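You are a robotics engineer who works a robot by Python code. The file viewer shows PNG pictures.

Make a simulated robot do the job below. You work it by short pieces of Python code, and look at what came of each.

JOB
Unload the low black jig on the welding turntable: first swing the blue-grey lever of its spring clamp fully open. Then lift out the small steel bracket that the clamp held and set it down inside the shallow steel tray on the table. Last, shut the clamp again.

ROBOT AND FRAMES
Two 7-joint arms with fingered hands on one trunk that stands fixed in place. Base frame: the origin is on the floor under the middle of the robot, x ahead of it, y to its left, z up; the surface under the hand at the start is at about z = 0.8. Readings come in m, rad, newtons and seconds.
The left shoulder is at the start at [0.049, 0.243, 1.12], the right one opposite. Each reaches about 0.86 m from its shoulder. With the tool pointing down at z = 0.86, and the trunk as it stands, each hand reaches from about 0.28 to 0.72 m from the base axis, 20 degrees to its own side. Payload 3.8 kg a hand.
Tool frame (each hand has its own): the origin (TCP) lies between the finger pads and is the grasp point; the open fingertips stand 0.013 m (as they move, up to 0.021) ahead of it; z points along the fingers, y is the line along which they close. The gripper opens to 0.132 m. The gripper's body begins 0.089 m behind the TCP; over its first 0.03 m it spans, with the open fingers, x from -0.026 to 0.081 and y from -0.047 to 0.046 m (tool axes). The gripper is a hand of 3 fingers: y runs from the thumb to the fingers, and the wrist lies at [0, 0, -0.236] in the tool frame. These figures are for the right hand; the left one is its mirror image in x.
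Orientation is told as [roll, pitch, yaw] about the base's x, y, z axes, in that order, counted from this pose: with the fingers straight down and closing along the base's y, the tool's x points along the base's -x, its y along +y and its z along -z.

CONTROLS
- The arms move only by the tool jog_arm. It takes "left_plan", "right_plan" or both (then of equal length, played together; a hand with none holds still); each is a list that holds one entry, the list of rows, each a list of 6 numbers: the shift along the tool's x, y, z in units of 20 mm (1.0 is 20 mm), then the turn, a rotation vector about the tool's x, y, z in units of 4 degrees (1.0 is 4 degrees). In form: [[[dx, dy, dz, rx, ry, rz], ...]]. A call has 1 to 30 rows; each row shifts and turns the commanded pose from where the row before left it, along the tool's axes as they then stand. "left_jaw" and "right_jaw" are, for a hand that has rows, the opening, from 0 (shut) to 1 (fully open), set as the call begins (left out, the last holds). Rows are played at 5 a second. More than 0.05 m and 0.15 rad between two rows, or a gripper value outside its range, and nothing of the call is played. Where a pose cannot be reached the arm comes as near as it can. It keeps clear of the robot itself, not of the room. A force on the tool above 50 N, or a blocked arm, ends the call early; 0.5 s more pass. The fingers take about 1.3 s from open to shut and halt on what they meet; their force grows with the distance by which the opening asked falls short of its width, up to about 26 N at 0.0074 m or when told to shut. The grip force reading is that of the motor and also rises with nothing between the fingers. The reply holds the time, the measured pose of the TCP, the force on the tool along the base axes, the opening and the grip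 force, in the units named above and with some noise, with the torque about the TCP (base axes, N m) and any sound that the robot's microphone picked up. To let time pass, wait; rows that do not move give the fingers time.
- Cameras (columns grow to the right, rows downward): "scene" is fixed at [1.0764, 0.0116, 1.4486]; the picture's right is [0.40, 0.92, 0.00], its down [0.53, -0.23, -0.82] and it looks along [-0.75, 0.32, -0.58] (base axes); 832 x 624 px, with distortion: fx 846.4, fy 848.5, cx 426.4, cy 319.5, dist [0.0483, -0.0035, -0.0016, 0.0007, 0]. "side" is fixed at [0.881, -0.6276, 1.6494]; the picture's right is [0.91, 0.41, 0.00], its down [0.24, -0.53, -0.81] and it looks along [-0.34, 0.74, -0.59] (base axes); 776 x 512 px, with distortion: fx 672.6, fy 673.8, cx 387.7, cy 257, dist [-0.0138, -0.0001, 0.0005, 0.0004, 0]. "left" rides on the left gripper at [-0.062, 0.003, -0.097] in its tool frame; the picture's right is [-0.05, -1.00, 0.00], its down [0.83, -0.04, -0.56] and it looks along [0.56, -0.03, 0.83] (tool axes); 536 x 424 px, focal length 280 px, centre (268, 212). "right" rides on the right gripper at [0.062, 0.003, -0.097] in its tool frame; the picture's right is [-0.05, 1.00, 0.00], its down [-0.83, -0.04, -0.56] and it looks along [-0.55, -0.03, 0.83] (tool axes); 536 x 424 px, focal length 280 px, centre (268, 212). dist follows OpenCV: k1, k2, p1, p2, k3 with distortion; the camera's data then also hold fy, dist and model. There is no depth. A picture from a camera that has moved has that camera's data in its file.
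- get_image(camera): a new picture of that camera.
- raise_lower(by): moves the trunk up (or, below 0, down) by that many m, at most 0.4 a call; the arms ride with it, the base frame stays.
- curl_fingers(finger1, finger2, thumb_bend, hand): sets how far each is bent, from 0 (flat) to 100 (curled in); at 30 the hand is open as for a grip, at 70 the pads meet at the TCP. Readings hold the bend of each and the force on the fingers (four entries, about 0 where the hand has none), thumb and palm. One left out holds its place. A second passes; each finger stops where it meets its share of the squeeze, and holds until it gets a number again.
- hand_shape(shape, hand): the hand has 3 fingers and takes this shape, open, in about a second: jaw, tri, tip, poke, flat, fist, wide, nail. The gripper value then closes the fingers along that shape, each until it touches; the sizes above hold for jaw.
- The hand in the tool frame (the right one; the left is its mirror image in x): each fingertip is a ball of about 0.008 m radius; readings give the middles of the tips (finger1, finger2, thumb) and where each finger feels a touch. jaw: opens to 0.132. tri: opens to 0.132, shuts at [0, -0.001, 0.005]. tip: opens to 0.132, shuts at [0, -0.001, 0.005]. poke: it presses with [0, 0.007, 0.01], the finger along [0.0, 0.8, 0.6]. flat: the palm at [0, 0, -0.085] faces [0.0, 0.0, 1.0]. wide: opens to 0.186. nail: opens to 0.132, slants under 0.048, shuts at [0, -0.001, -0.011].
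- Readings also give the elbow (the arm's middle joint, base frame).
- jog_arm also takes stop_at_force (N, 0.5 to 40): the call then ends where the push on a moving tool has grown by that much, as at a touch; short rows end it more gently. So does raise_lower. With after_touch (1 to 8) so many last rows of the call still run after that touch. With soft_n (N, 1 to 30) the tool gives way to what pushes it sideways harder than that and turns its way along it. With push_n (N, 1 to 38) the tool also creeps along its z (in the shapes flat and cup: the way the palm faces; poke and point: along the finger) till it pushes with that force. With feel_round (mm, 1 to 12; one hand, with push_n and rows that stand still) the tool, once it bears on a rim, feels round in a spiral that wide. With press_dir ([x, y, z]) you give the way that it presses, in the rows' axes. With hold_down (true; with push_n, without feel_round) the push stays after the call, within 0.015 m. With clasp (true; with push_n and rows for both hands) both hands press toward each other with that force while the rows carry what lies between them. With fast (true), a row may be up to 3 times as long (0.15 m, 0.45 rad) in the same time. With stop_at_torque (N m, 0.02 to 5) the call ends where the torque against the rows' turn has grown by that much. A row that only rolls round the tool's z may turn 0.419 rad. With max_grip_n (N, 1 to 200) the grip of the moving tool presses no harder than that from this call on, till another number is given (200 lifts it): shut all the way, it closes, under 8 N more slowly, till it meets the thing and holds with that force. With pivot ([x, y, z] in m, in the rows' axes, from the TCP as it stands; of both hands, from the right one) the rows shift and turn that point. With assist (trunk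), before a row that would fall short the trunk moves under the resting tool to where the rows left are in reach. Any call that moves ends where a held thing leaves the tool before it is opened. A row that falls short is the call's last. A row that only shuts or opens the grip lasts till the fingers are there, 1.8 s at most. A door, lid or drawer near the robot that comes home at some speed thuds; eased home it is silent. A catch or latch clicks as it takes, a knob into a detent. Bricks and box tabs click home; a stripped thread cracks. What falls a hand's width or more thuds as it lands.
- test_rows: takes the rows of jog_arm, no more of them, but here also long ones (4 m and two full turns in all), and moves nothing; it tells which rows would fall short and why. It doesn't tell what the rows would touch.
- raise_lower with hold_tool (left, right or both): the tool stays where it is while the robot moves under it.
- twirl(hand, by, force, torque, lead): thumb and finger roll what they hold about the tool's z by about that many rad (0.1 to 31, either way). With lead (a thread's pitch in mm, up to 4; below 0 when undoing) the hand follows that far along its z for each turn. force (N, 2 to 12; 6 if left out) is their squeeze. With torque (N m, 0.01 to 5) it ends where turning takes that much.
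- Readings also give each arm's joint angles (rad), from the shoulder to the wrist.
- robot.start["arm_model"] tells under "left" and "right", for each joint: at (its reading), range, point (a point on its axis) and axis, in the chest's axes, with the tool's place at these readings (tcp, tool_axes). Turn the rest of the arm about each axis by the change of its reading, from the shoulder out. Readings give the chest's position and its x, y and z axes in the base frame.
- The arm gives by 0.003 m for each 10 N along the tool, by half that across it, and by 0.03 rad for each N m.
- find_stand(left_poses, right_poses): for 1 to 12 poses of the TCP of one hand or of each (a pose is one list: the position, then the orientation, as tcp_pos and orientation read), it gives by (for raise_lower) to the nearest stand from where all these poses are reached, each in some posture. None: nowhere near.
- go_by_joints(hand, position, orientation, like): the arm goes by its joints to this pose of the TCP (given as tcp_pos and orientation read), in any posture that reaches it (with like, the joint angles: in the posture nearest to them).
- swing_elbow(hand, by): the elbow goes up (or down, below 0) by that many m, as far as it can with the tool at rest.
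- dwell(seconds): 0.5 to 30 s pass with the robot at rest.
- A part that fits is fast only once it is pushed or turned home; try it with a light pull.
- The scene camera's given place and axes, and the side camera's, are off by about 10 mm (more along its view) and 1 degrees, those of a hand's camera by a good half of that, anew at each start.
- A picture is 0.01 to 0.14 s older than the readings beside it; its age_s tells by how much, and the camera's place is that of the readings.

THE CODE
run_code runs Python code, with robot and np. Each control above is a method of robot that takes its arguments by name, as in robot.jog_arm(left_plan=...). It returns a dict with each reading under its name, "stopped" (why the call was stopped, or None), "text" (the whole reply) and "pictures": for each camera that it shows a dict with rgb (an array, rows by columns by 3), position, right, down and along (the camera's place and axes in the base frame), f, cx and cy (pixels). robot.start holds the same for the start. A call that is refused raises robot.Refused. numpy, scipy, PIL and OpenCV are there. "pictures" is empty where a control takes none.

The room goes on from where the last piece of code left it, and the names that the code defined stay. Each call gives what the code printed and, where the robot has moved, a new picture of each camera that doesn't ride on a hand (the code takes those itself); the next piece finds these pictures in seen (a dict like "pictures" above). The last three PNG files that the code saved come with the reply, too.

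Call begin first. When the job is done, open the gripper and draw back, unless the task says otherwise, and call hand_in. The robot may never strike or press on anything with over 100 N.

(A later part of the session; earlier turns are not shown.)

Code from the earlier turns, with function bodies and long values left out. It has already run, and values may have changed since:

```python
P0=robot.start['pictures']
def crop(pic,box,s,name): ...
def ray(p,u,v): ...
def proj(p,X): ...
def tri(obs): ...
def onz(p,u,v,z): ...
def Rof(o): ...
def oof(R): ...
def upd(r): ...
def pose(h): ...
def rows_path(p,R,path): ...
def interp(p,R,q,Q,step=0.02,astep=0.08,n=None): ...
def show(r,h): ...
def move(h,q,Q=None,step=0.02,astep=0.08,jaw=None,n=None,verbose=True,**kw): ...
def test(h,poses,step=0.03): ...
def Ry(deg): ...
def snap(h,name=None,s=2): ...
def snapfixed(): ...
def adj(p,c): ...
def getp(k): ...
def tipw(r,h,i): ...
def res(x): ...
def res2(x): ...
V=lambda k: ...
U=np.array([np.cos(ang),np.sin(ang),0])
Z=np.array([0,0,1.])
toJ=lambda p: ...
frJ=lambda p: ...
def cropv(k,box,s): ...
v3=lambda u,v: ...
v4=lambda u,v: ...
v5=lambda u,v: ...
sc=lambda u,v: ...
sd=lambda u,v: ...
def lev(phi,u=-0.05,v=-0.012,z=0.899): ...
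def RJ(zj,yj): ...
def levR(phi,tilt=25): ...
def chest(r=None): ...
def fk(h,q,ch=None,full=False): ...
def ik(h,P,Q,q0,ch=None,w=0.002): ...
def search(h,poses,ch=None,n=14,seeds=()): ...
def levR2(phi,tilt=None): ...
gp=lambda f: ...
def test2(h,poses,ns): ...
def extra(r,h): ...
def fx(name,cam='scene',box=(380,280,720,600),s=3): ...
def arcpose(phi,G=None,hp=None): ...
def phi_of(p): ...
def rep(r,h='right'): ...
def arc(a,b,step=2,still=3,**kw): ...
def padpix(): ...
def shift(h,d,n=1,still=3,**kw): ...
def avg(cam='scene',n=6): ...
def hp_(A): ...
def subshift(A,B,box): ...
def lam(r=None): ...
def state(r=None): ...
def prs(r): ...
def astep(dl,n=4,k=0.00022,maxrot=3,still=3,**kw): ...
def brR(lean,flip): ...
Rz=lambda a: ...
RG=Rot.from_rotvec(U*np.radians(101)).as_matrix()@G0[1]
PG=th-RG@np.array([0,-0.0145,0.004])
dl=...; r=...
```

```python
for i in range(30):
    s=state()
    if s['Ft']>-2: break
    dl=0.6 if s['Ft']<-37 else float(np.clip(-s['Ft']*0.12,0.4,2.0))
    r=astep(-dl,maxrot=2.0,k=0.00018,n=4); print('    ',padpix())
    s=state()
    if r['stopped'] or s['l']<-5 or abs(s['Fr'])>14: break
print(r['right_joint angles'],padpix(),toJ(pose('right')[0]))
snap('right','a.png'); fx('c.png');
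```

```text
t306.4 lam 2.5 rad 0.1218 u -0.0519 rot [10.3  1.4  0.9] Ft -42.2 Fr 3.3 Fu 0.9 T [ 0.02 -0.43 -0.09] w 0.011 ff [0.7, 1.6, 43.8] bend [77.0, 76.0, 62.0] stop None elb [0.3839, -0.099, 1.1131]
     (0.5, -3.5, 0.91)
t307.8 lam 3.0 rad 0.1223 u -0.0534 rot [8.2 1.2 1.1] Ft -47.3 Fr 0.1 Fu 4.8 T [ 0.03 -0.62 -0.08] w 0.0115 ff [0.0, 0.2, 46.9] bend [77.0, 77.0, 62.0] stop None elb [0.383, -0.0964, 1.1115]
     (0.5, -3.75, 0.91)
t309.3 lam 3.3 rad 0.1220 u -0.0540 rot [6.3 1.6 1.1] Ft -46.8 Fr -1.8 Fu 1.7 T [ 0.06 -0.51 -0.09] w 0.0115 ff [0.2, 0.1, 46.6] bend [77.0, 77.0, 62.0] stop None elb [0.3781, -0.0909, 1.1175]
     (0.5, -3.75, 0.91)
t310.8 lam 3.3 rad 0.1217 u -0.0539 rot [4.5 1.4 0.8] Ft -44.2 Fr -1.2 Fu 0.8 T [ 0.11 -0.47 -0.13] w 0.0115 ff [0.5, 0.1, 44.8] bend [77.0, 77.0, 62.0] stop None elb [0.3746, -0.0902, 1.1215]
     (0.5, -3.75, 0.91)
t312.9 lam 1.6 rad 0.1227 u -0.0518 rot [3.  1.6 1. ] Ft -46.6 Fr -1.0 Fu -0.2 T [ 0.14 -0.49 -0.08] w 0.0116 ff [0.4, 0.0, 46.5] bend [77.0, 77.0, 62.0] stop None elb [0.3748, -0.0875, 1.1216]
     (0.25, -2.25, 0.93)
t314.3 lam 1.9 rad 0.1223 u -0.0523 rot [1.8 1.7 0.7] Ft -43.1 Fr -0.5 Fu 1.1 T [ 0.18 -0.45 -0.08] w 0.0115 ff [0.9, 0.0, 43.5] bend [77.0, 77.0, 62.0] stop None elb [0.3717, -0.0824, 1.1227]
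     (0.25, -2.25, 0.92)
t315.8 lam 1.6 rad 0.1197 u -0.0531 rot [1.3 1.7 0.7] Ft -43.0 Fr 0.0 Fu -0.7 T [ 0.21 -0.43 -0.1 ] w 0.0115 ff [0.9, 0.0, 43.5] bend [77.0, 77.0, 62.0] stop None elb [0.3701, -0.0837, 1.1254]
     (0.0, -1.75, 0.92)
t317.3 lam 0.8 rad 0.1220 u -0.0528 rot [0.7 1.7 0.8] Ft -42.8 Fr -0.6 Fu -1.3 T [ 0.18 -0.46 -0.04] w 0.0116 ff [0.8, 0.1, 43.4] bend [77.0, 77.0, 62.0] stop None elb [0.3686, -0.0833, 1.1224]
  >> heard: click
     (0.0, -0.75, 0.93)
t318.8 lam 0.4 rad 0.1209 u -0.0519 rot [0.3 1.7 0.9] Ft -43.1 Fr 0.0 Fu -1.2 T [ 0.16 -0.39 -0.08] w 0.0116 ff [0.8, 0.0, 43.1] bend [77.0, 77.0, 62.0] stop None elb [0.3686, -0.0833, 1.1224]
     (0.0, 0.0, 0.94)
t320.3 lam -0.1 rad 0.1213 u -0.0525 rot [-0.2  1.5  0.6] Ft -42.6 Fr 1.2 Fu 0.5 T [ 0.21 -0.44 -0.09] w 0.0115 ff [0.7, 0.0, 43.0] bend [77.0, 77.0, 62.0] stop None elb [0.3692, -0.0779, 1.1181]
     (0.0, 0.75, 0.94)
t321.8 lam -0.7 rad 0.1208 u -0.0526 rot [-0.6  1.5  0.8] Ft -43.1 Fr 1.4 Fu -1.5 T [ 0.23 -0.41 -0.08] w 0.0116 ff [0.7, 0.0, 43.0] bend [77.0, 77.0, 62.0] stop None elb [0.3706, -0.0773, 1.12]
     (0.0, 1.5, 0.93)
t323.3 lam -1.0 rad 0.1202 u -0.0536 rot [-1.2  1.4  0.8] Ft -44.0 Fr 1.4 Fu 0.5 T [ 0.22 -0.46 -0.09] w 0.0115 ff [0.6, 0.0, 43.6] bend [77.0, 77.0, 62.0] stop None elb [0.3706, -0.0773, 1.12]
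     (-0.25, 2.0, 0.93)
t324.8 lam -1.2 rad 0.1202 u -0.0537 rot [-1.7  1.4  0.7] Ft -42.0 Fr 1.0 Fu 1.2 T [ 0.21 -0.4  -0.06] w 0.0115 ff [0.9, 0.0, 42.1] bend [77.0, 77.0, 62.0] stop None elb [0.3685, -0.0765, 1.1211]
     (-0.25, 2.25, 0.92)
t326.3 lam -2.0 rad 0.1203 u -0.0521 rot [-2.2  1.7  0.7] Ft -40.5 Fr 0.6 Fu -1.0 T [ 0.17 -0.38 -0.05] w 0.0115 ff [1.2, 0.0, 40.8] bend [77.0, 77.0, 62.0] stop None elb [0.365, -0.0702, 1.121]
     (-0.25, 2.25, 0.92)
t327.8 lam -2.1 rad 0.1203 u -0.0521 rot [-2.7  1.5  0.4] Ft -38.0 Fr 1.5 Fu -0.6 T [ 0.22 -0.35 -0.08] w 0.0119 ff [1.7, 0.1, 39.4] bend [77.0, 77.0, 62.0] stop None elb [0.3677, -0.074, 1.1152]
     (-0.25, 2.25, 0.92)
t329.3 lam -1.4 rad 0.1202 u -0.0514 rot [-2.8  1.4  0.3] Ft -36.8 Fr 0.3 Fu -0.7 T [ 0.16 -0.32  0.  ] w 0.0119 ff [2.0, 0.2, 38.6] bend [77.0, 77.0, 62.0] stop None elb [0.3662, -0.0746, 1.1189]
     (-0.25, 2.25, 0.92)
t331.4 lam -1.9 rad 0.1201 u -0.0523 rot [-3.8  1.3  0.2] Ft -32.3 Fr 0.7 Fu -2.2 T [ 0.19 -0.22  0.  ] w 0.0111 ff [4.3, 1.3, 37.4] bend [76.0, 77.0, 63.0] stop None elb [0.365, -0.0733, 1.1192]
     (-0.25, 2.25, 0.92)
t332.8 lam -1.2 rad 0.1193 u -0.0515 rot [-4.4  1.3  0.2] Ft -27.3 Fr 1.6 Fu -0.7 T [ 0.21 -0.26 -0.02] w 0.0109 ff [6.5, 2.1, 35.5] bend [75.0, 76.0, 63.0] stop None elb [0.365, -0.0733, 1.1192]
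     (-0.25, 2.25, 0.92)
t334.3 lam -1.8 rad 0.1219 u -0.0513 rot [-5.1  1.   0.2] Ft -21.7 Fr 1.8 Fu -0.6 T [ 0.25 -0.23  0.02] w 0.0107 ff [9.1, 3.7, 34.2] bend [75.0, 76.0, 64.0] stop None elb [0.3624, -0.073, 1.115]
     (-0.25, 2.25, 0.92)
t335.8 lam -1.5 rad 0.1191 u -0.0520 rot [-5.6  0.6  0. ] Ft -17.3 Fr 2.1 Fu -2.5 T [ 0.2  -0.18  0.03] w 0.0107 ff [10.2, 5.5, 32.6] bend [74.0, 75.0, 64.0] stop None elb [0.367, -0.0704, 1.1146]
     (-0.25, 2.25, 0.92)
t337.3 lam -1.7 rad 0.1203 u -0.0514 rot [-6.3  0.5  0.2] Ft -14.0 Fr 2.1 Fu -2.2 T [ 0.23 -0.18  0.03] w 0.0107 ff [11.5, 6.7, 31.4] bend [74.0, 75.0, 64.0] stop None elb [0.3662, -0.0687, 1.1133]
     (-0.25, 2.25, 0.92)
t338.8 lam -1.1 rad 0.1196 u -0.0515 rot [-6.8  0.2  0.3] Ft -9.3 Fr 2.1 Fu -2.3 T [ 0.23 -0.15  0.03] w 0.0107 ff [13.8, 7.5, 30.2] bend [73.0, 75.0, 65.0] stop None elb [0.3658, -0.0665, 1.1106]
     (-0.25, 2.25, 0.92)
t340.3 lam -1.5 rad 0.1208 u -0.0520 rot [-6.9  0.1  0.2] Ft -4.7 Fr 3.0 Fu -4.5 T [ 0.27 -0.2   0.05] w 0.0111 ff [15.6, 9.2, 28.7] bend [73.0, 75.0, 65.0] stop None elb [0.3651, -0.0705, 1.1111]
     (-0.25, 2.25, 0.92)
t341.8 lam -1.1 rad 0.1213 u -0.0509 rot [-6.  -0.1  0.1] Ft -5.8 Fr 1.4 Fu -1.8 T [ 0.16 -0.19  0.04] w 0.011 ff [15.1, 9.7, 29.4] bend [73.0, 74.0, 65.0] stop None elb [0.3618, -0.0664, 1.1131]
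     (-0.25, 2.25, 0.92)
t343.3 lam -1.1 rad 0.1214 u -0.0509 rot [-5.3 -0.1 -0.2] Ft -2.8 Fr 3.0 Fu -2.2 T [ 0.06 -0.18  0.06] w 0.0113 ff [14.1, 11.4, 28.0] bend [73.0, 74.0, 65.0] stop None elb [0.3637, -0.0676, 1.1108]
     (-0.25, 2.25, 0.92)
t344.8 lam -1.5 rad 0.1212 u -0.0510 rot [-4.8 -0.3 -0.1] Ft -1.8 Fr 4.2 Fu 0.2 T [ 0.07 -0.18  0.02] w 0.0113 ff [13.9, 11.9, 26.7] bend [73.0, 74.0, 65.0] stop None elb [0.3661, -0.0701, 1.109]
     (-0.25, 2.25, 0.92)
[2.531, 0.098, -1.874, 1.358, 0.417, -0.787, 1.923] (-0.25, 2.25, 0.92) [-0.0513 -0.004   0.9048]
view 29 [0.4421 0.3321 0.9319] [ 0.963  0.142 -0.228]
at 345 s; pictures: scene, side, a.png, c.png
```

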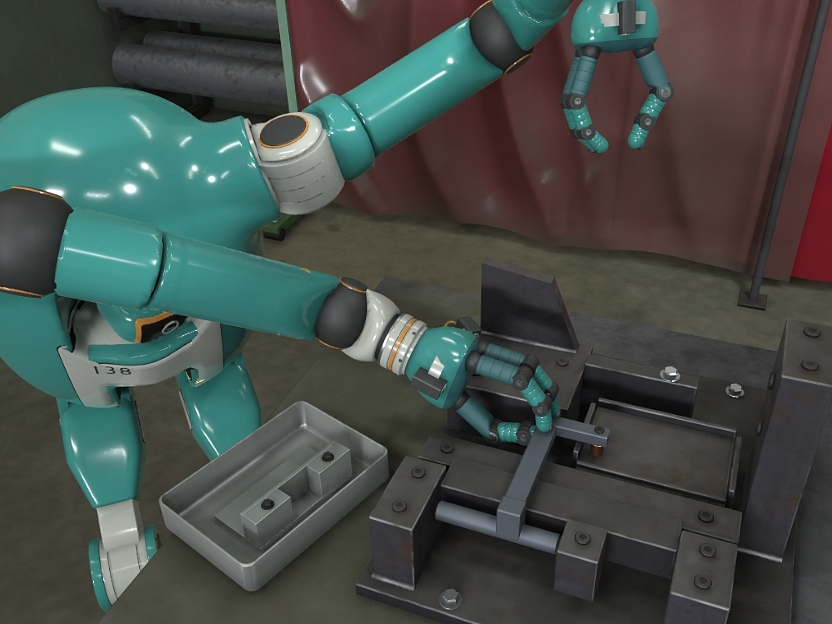

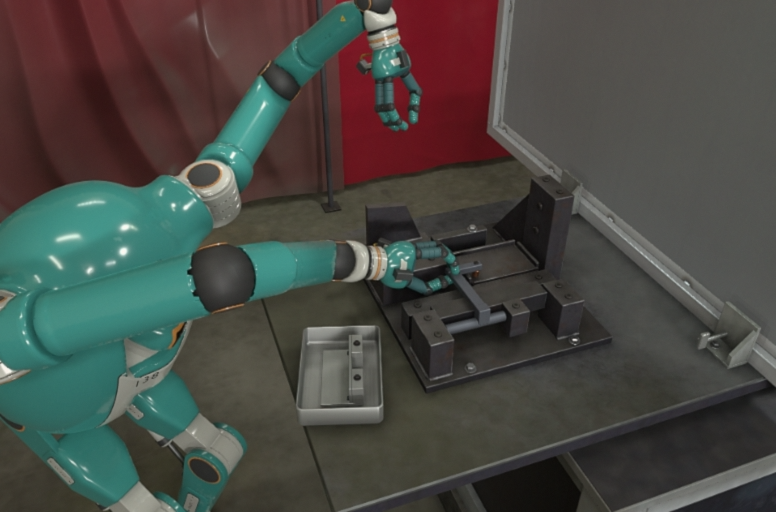

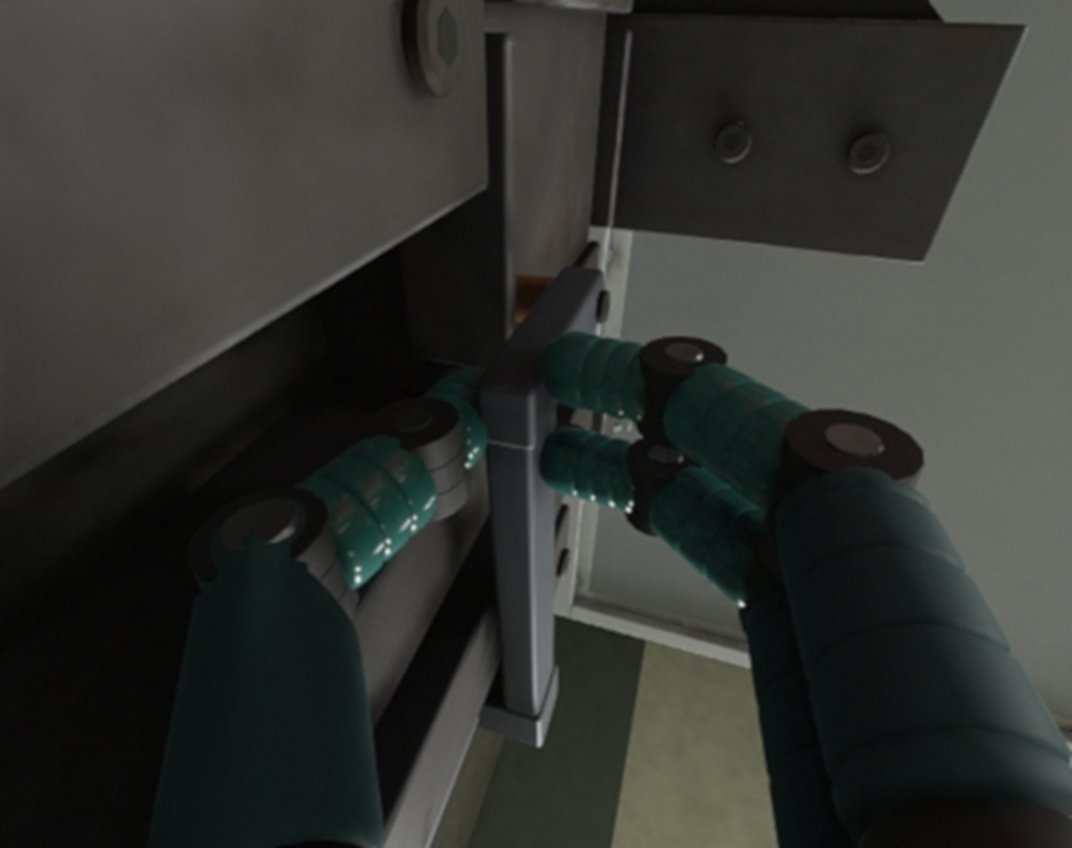

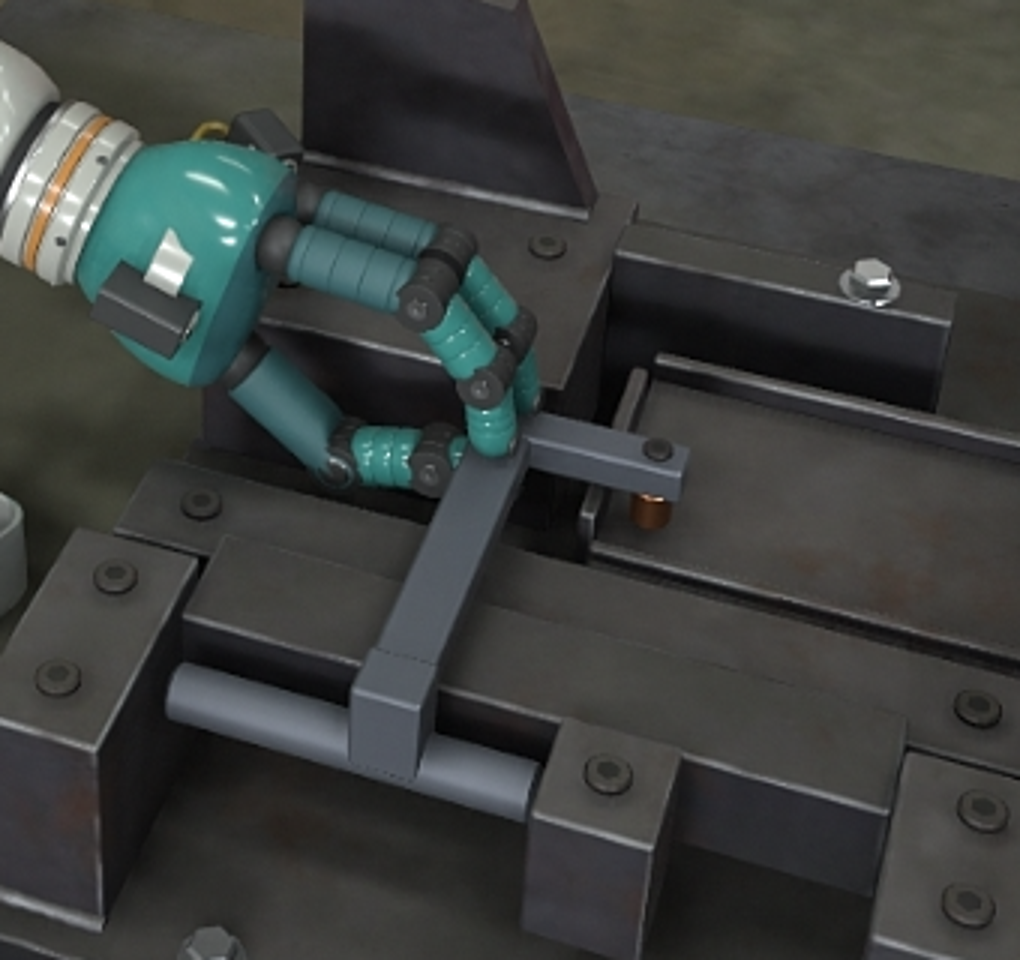

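```python
r=upd(robot.jog_arm(right_plan=[[[0]*6]*6],right_jaw=0.32)); show(r,'right'); extra(r,'right')
print([toJ(tipw(r,'right',i)).round(4) for i in range(3)])
r=shift('right',-U*0.05-Z*0.002,n=10,still=0,stop_at_force=3); show(r,'right'); extra(r,'right')
if not r['stopped']:
    r=shift('right',Z*0.10-U*0.01,n=12,still=0,stop_at_force=4); show(r,'right'); extra(r,'right')
if not r['stopped']:
    p,R=pose('right')
    test2('right',[([0.50,0.12,1.08],R),([0.48,-0.08,1.10],R)],[8,8])
fx('c.png');
```

```text
t 347.6 stop None right pos [0.5532, 0.3509, 0.9045] ori [1.269, -0.082, -0.793] F [0.3, 0.4, 0.8] T [-0.01, -0.02, 0.01] w 0.0412 g 0.0 ff [0.0, 0.0, 0.0, 0.1, 0.0, 0.0]
  J [-0.0513 -0.0041  0.9045] q [2.525, 0.098, -1.868, 1.356, 0.417, -0.789, 1.916] elbow [0.3653, -0.0689, 1.1088] chest [0.0515, -0.0004, 1.0139]
[array([-0.0376,  0.0102,  0.9291]), array([-0.0379, -0.0137,  0.932 ]), array([-0.0561, -0.007 ,  0.8748])]
t 350.1 stop None right pos [0.5192, 0.3151, 0.8976] ori [1.26, -0.078, -0.79] F [-0.2, -0.3, 0.1] T [0.01, -0.01, 0.02] w 0.0412 g 0.1 ff [0.0, 0.1, 0.1, 0.0, 0.0, 0.0]
  J [-0.1007 -0.0055  0.8976] q [2.536, 0.187, -1.862, 1.602, 0.361, -0.932, 1.988] elbow [0.3739, -0.0915, 1.1216] chest [0.0528, 0.0008, 1.0138]
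t 354.7 stop None right pos [0.5136, 0.3096, 0.9973] ori [1.261, -0.075, -0.792] F [0.1, 0.1, 0.1] T [-0.01, 0.0, -0.04] w 0.0412 g 0.1 ff [0.0, 0.0, 0.0, 0.0, 0.0, 0.0]
  J [-0.1085 -0.0055  0.9973] q [2.681, 0.316, -1.728, 1.658, 0.6, -0.897, 1.794] elbow [0.3628, -0.1239, 1.1781] chest [0.0529, -0.0003, 1.0128]
every row is in reach
right fingertips at the last pose, as now bent (base frame): [[0.478, -0.061, 1.125], [0.495, -0.078, 1.127], [0.476, -0.086, 1.07]]
at 355 s; pictures: scene, side, c.png
```

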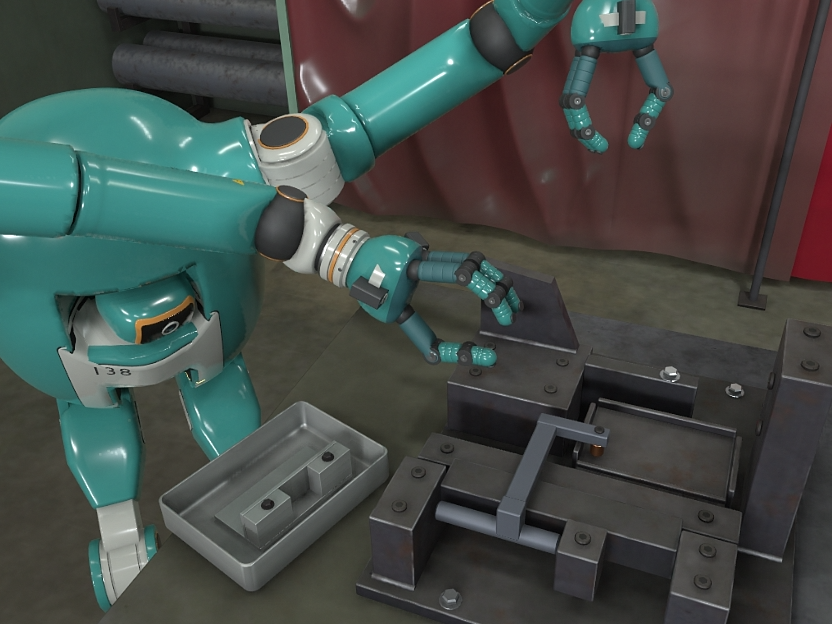

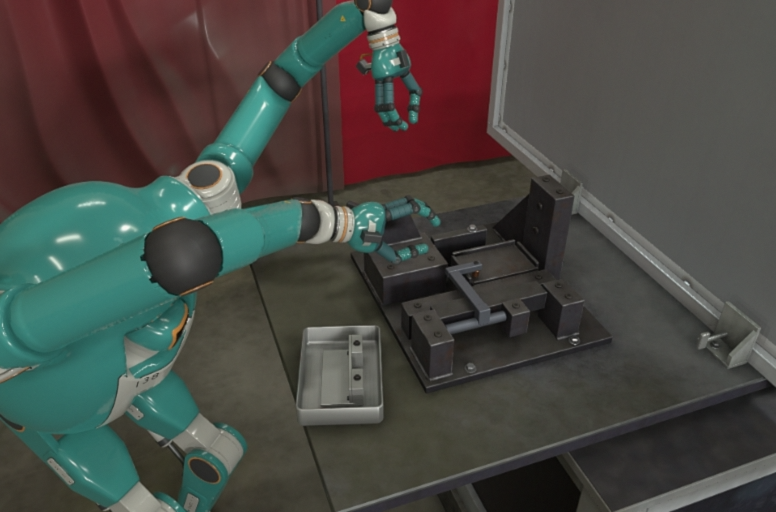

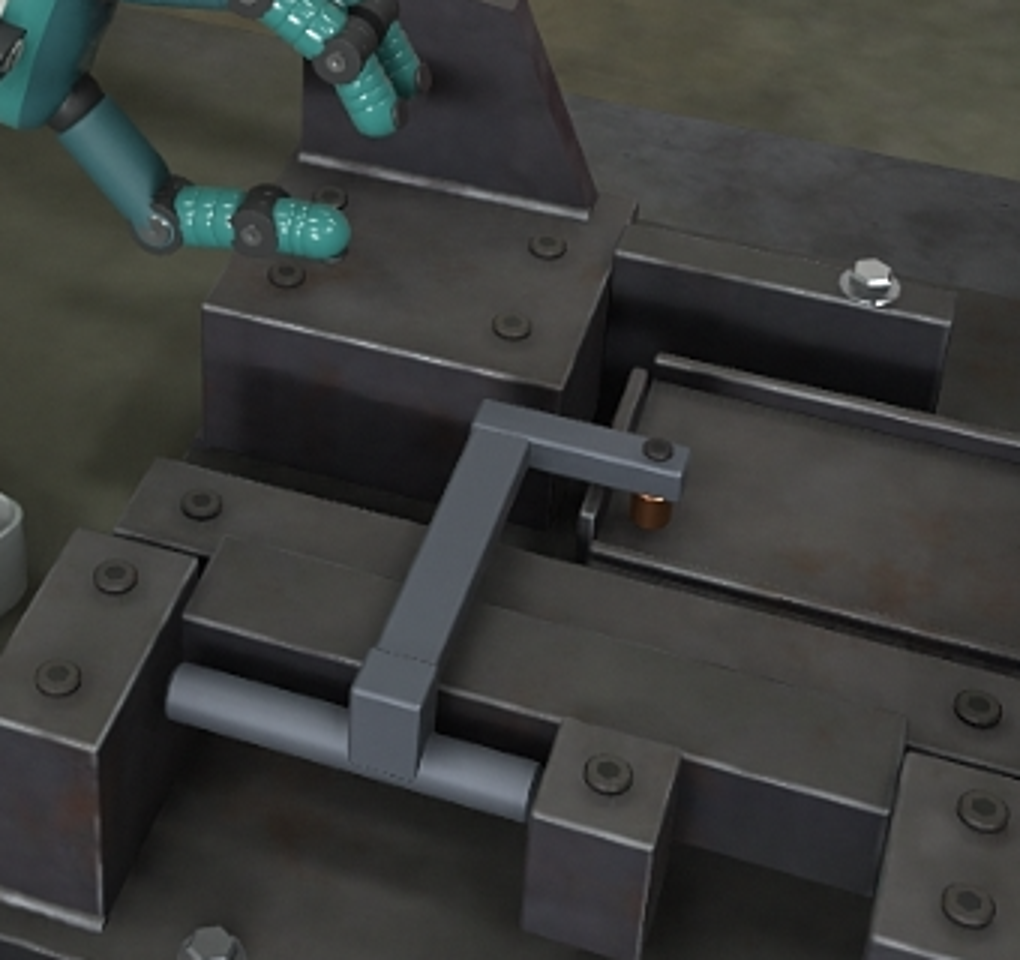

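```python
p,R=pose('right')
r=move('right',[0.50,0.12,1.08],R); r=move('right',[0.48,-0.08,1.10],R); extra(r,'right')
r=upd(robot.jog_arm(right_plan=[[[0]*6]*6],left_plan=[[[0]*6]*6],right_jaw=1.0,left_jaw=1.0)); show(r,'right'); show(r,'left')
r=upd(robot.dwell(seconds=2)); print(padpix())
pf=fx('a.png',box=(130,330,800,624),s=2)
crop({'rgb':np.clip(128+2*(pf['rgb'].astype(float)-P0['scene']['rgb']),0,255).astype(np.uint8)},(130,240,832,624),2,'b.png')
```

```text
t 357.3 stop None right pos [0.4974, 0.1196, 1.0803] ori [1.261, -0.077, -0.79] F [0.7, -0.4, 0.2] T [0.0, 0.0, 0.02] w 0.0412 g 0.0 ff [0.0, 0.0, 0.0, 0.0, 0.0, 0.0]
t 359.9 stop None right pos [0.4802, -0.0817, 1.099] ori [1.266, -0.079, -0.799] F [0.1, -0.8, -0.2] T [0.0, -0.01, 0.0] w 0.0412 g 0.0 ff [0.0, 0.1, 0.0, 0.1, 0.1, 0.1]
  J [-0.4083 -0.2592  1.099 ] q [2.63, 1.731, -1.545, 2.485, 1.145, -0.625, 0.995] elbow [0.2063, -0.5123, 1.149] chest [0.0528, 0.0004, 1.0186]
t 362.2 stop None right pos [0.4804, -0.0814, 1.0989] ori [1.262, -0.077, -0.799] F [-0.7, 0.0, -0.3] T [-0.01, 0.0, -0.02] w 0.1312 g 0.0 ff [0.0, 0.0, 0.0, 0.0, 0.1, 0.1]
t 362.2 stop None left pos [0.3793, 0.5208, 1.1019] ori [-0.007, 0.348, 2.877] F [-0.4, 0.4, 0.3] T [0.0, 0.01, 0.04] w 0.1317 g 0.0 ff [0.0, 0.1, 0.0, 0.0, 0.0, 0.0]
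(-0.25, 2.25, 0.92)
at 364 s; pictures: scene, side, a.png, b.png
```

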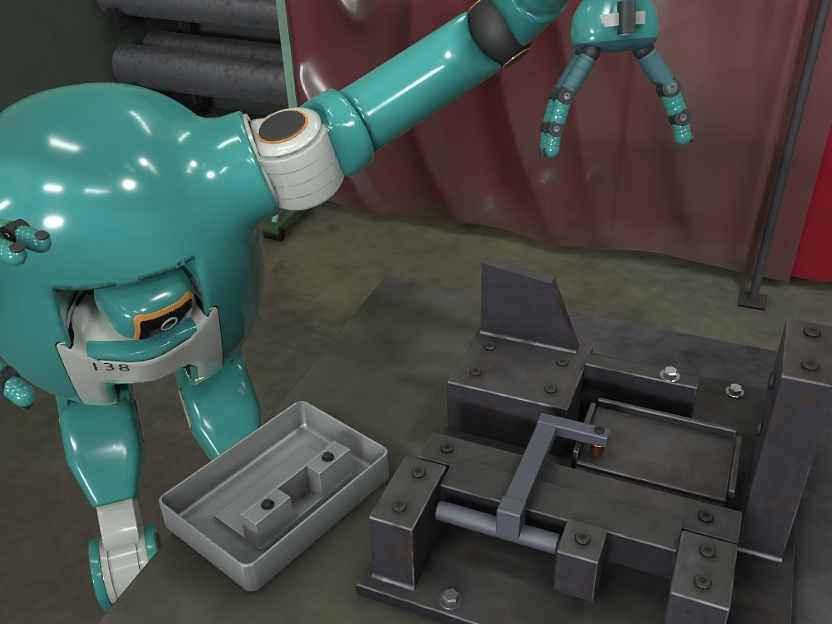

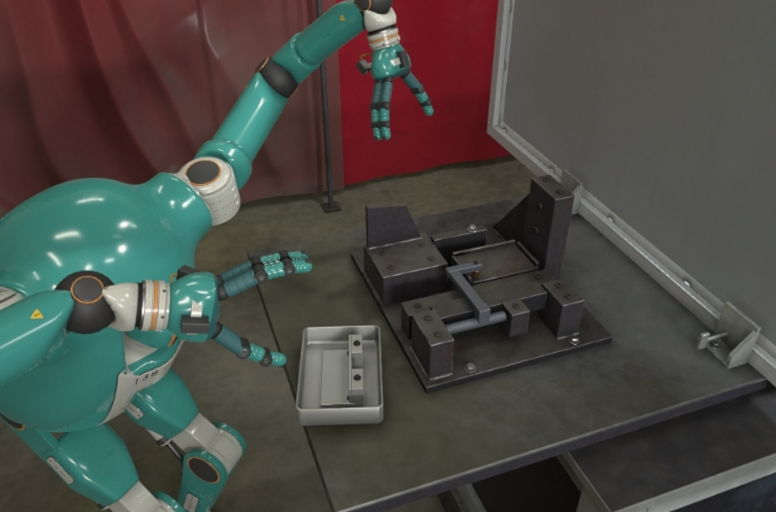

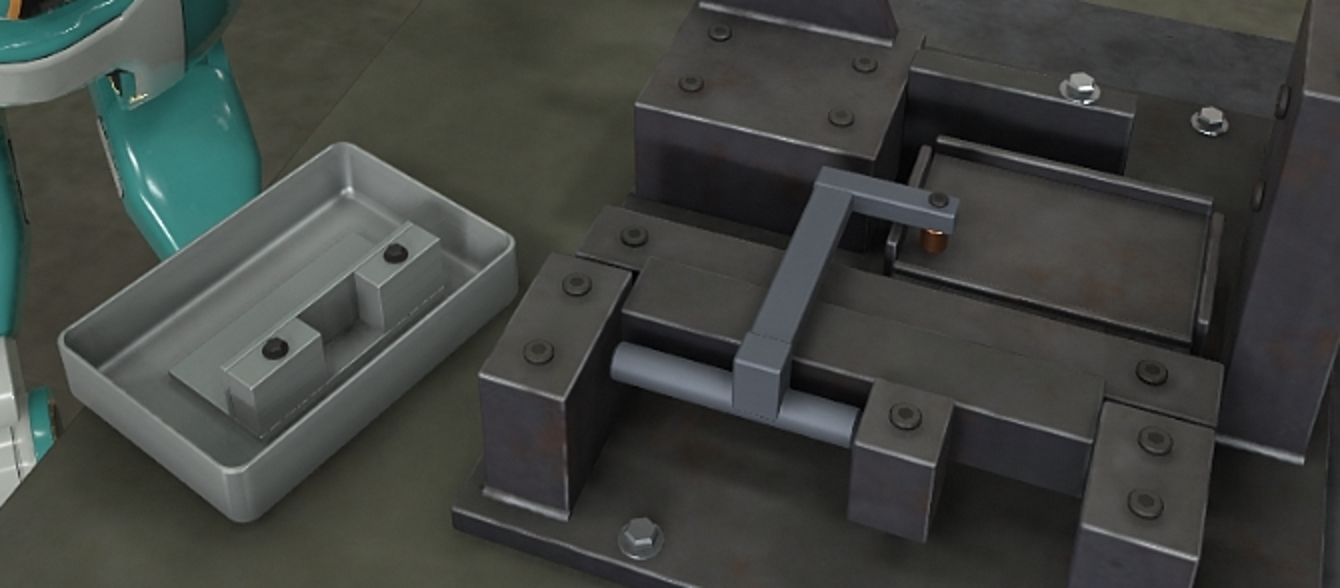

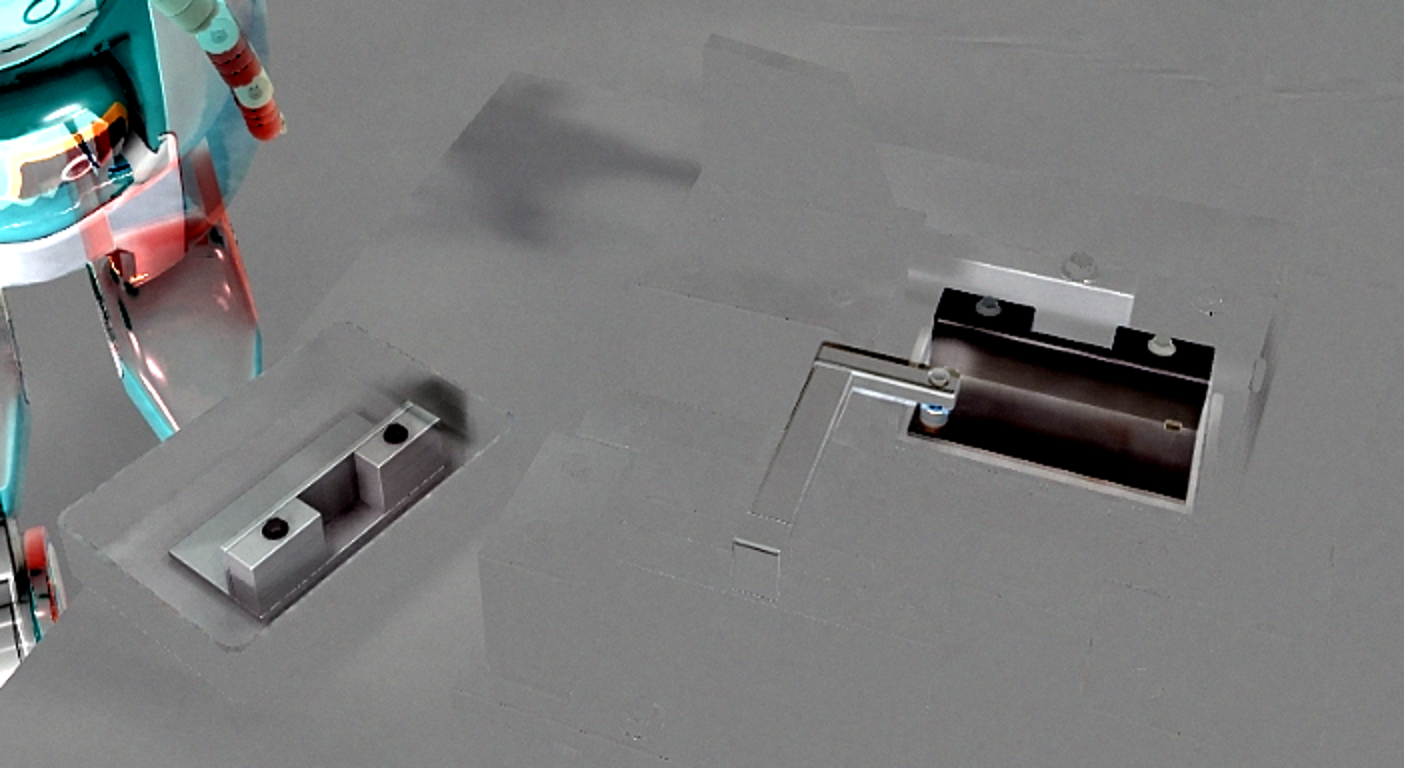

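Request:
hand_in()

```text
Handed in.
```

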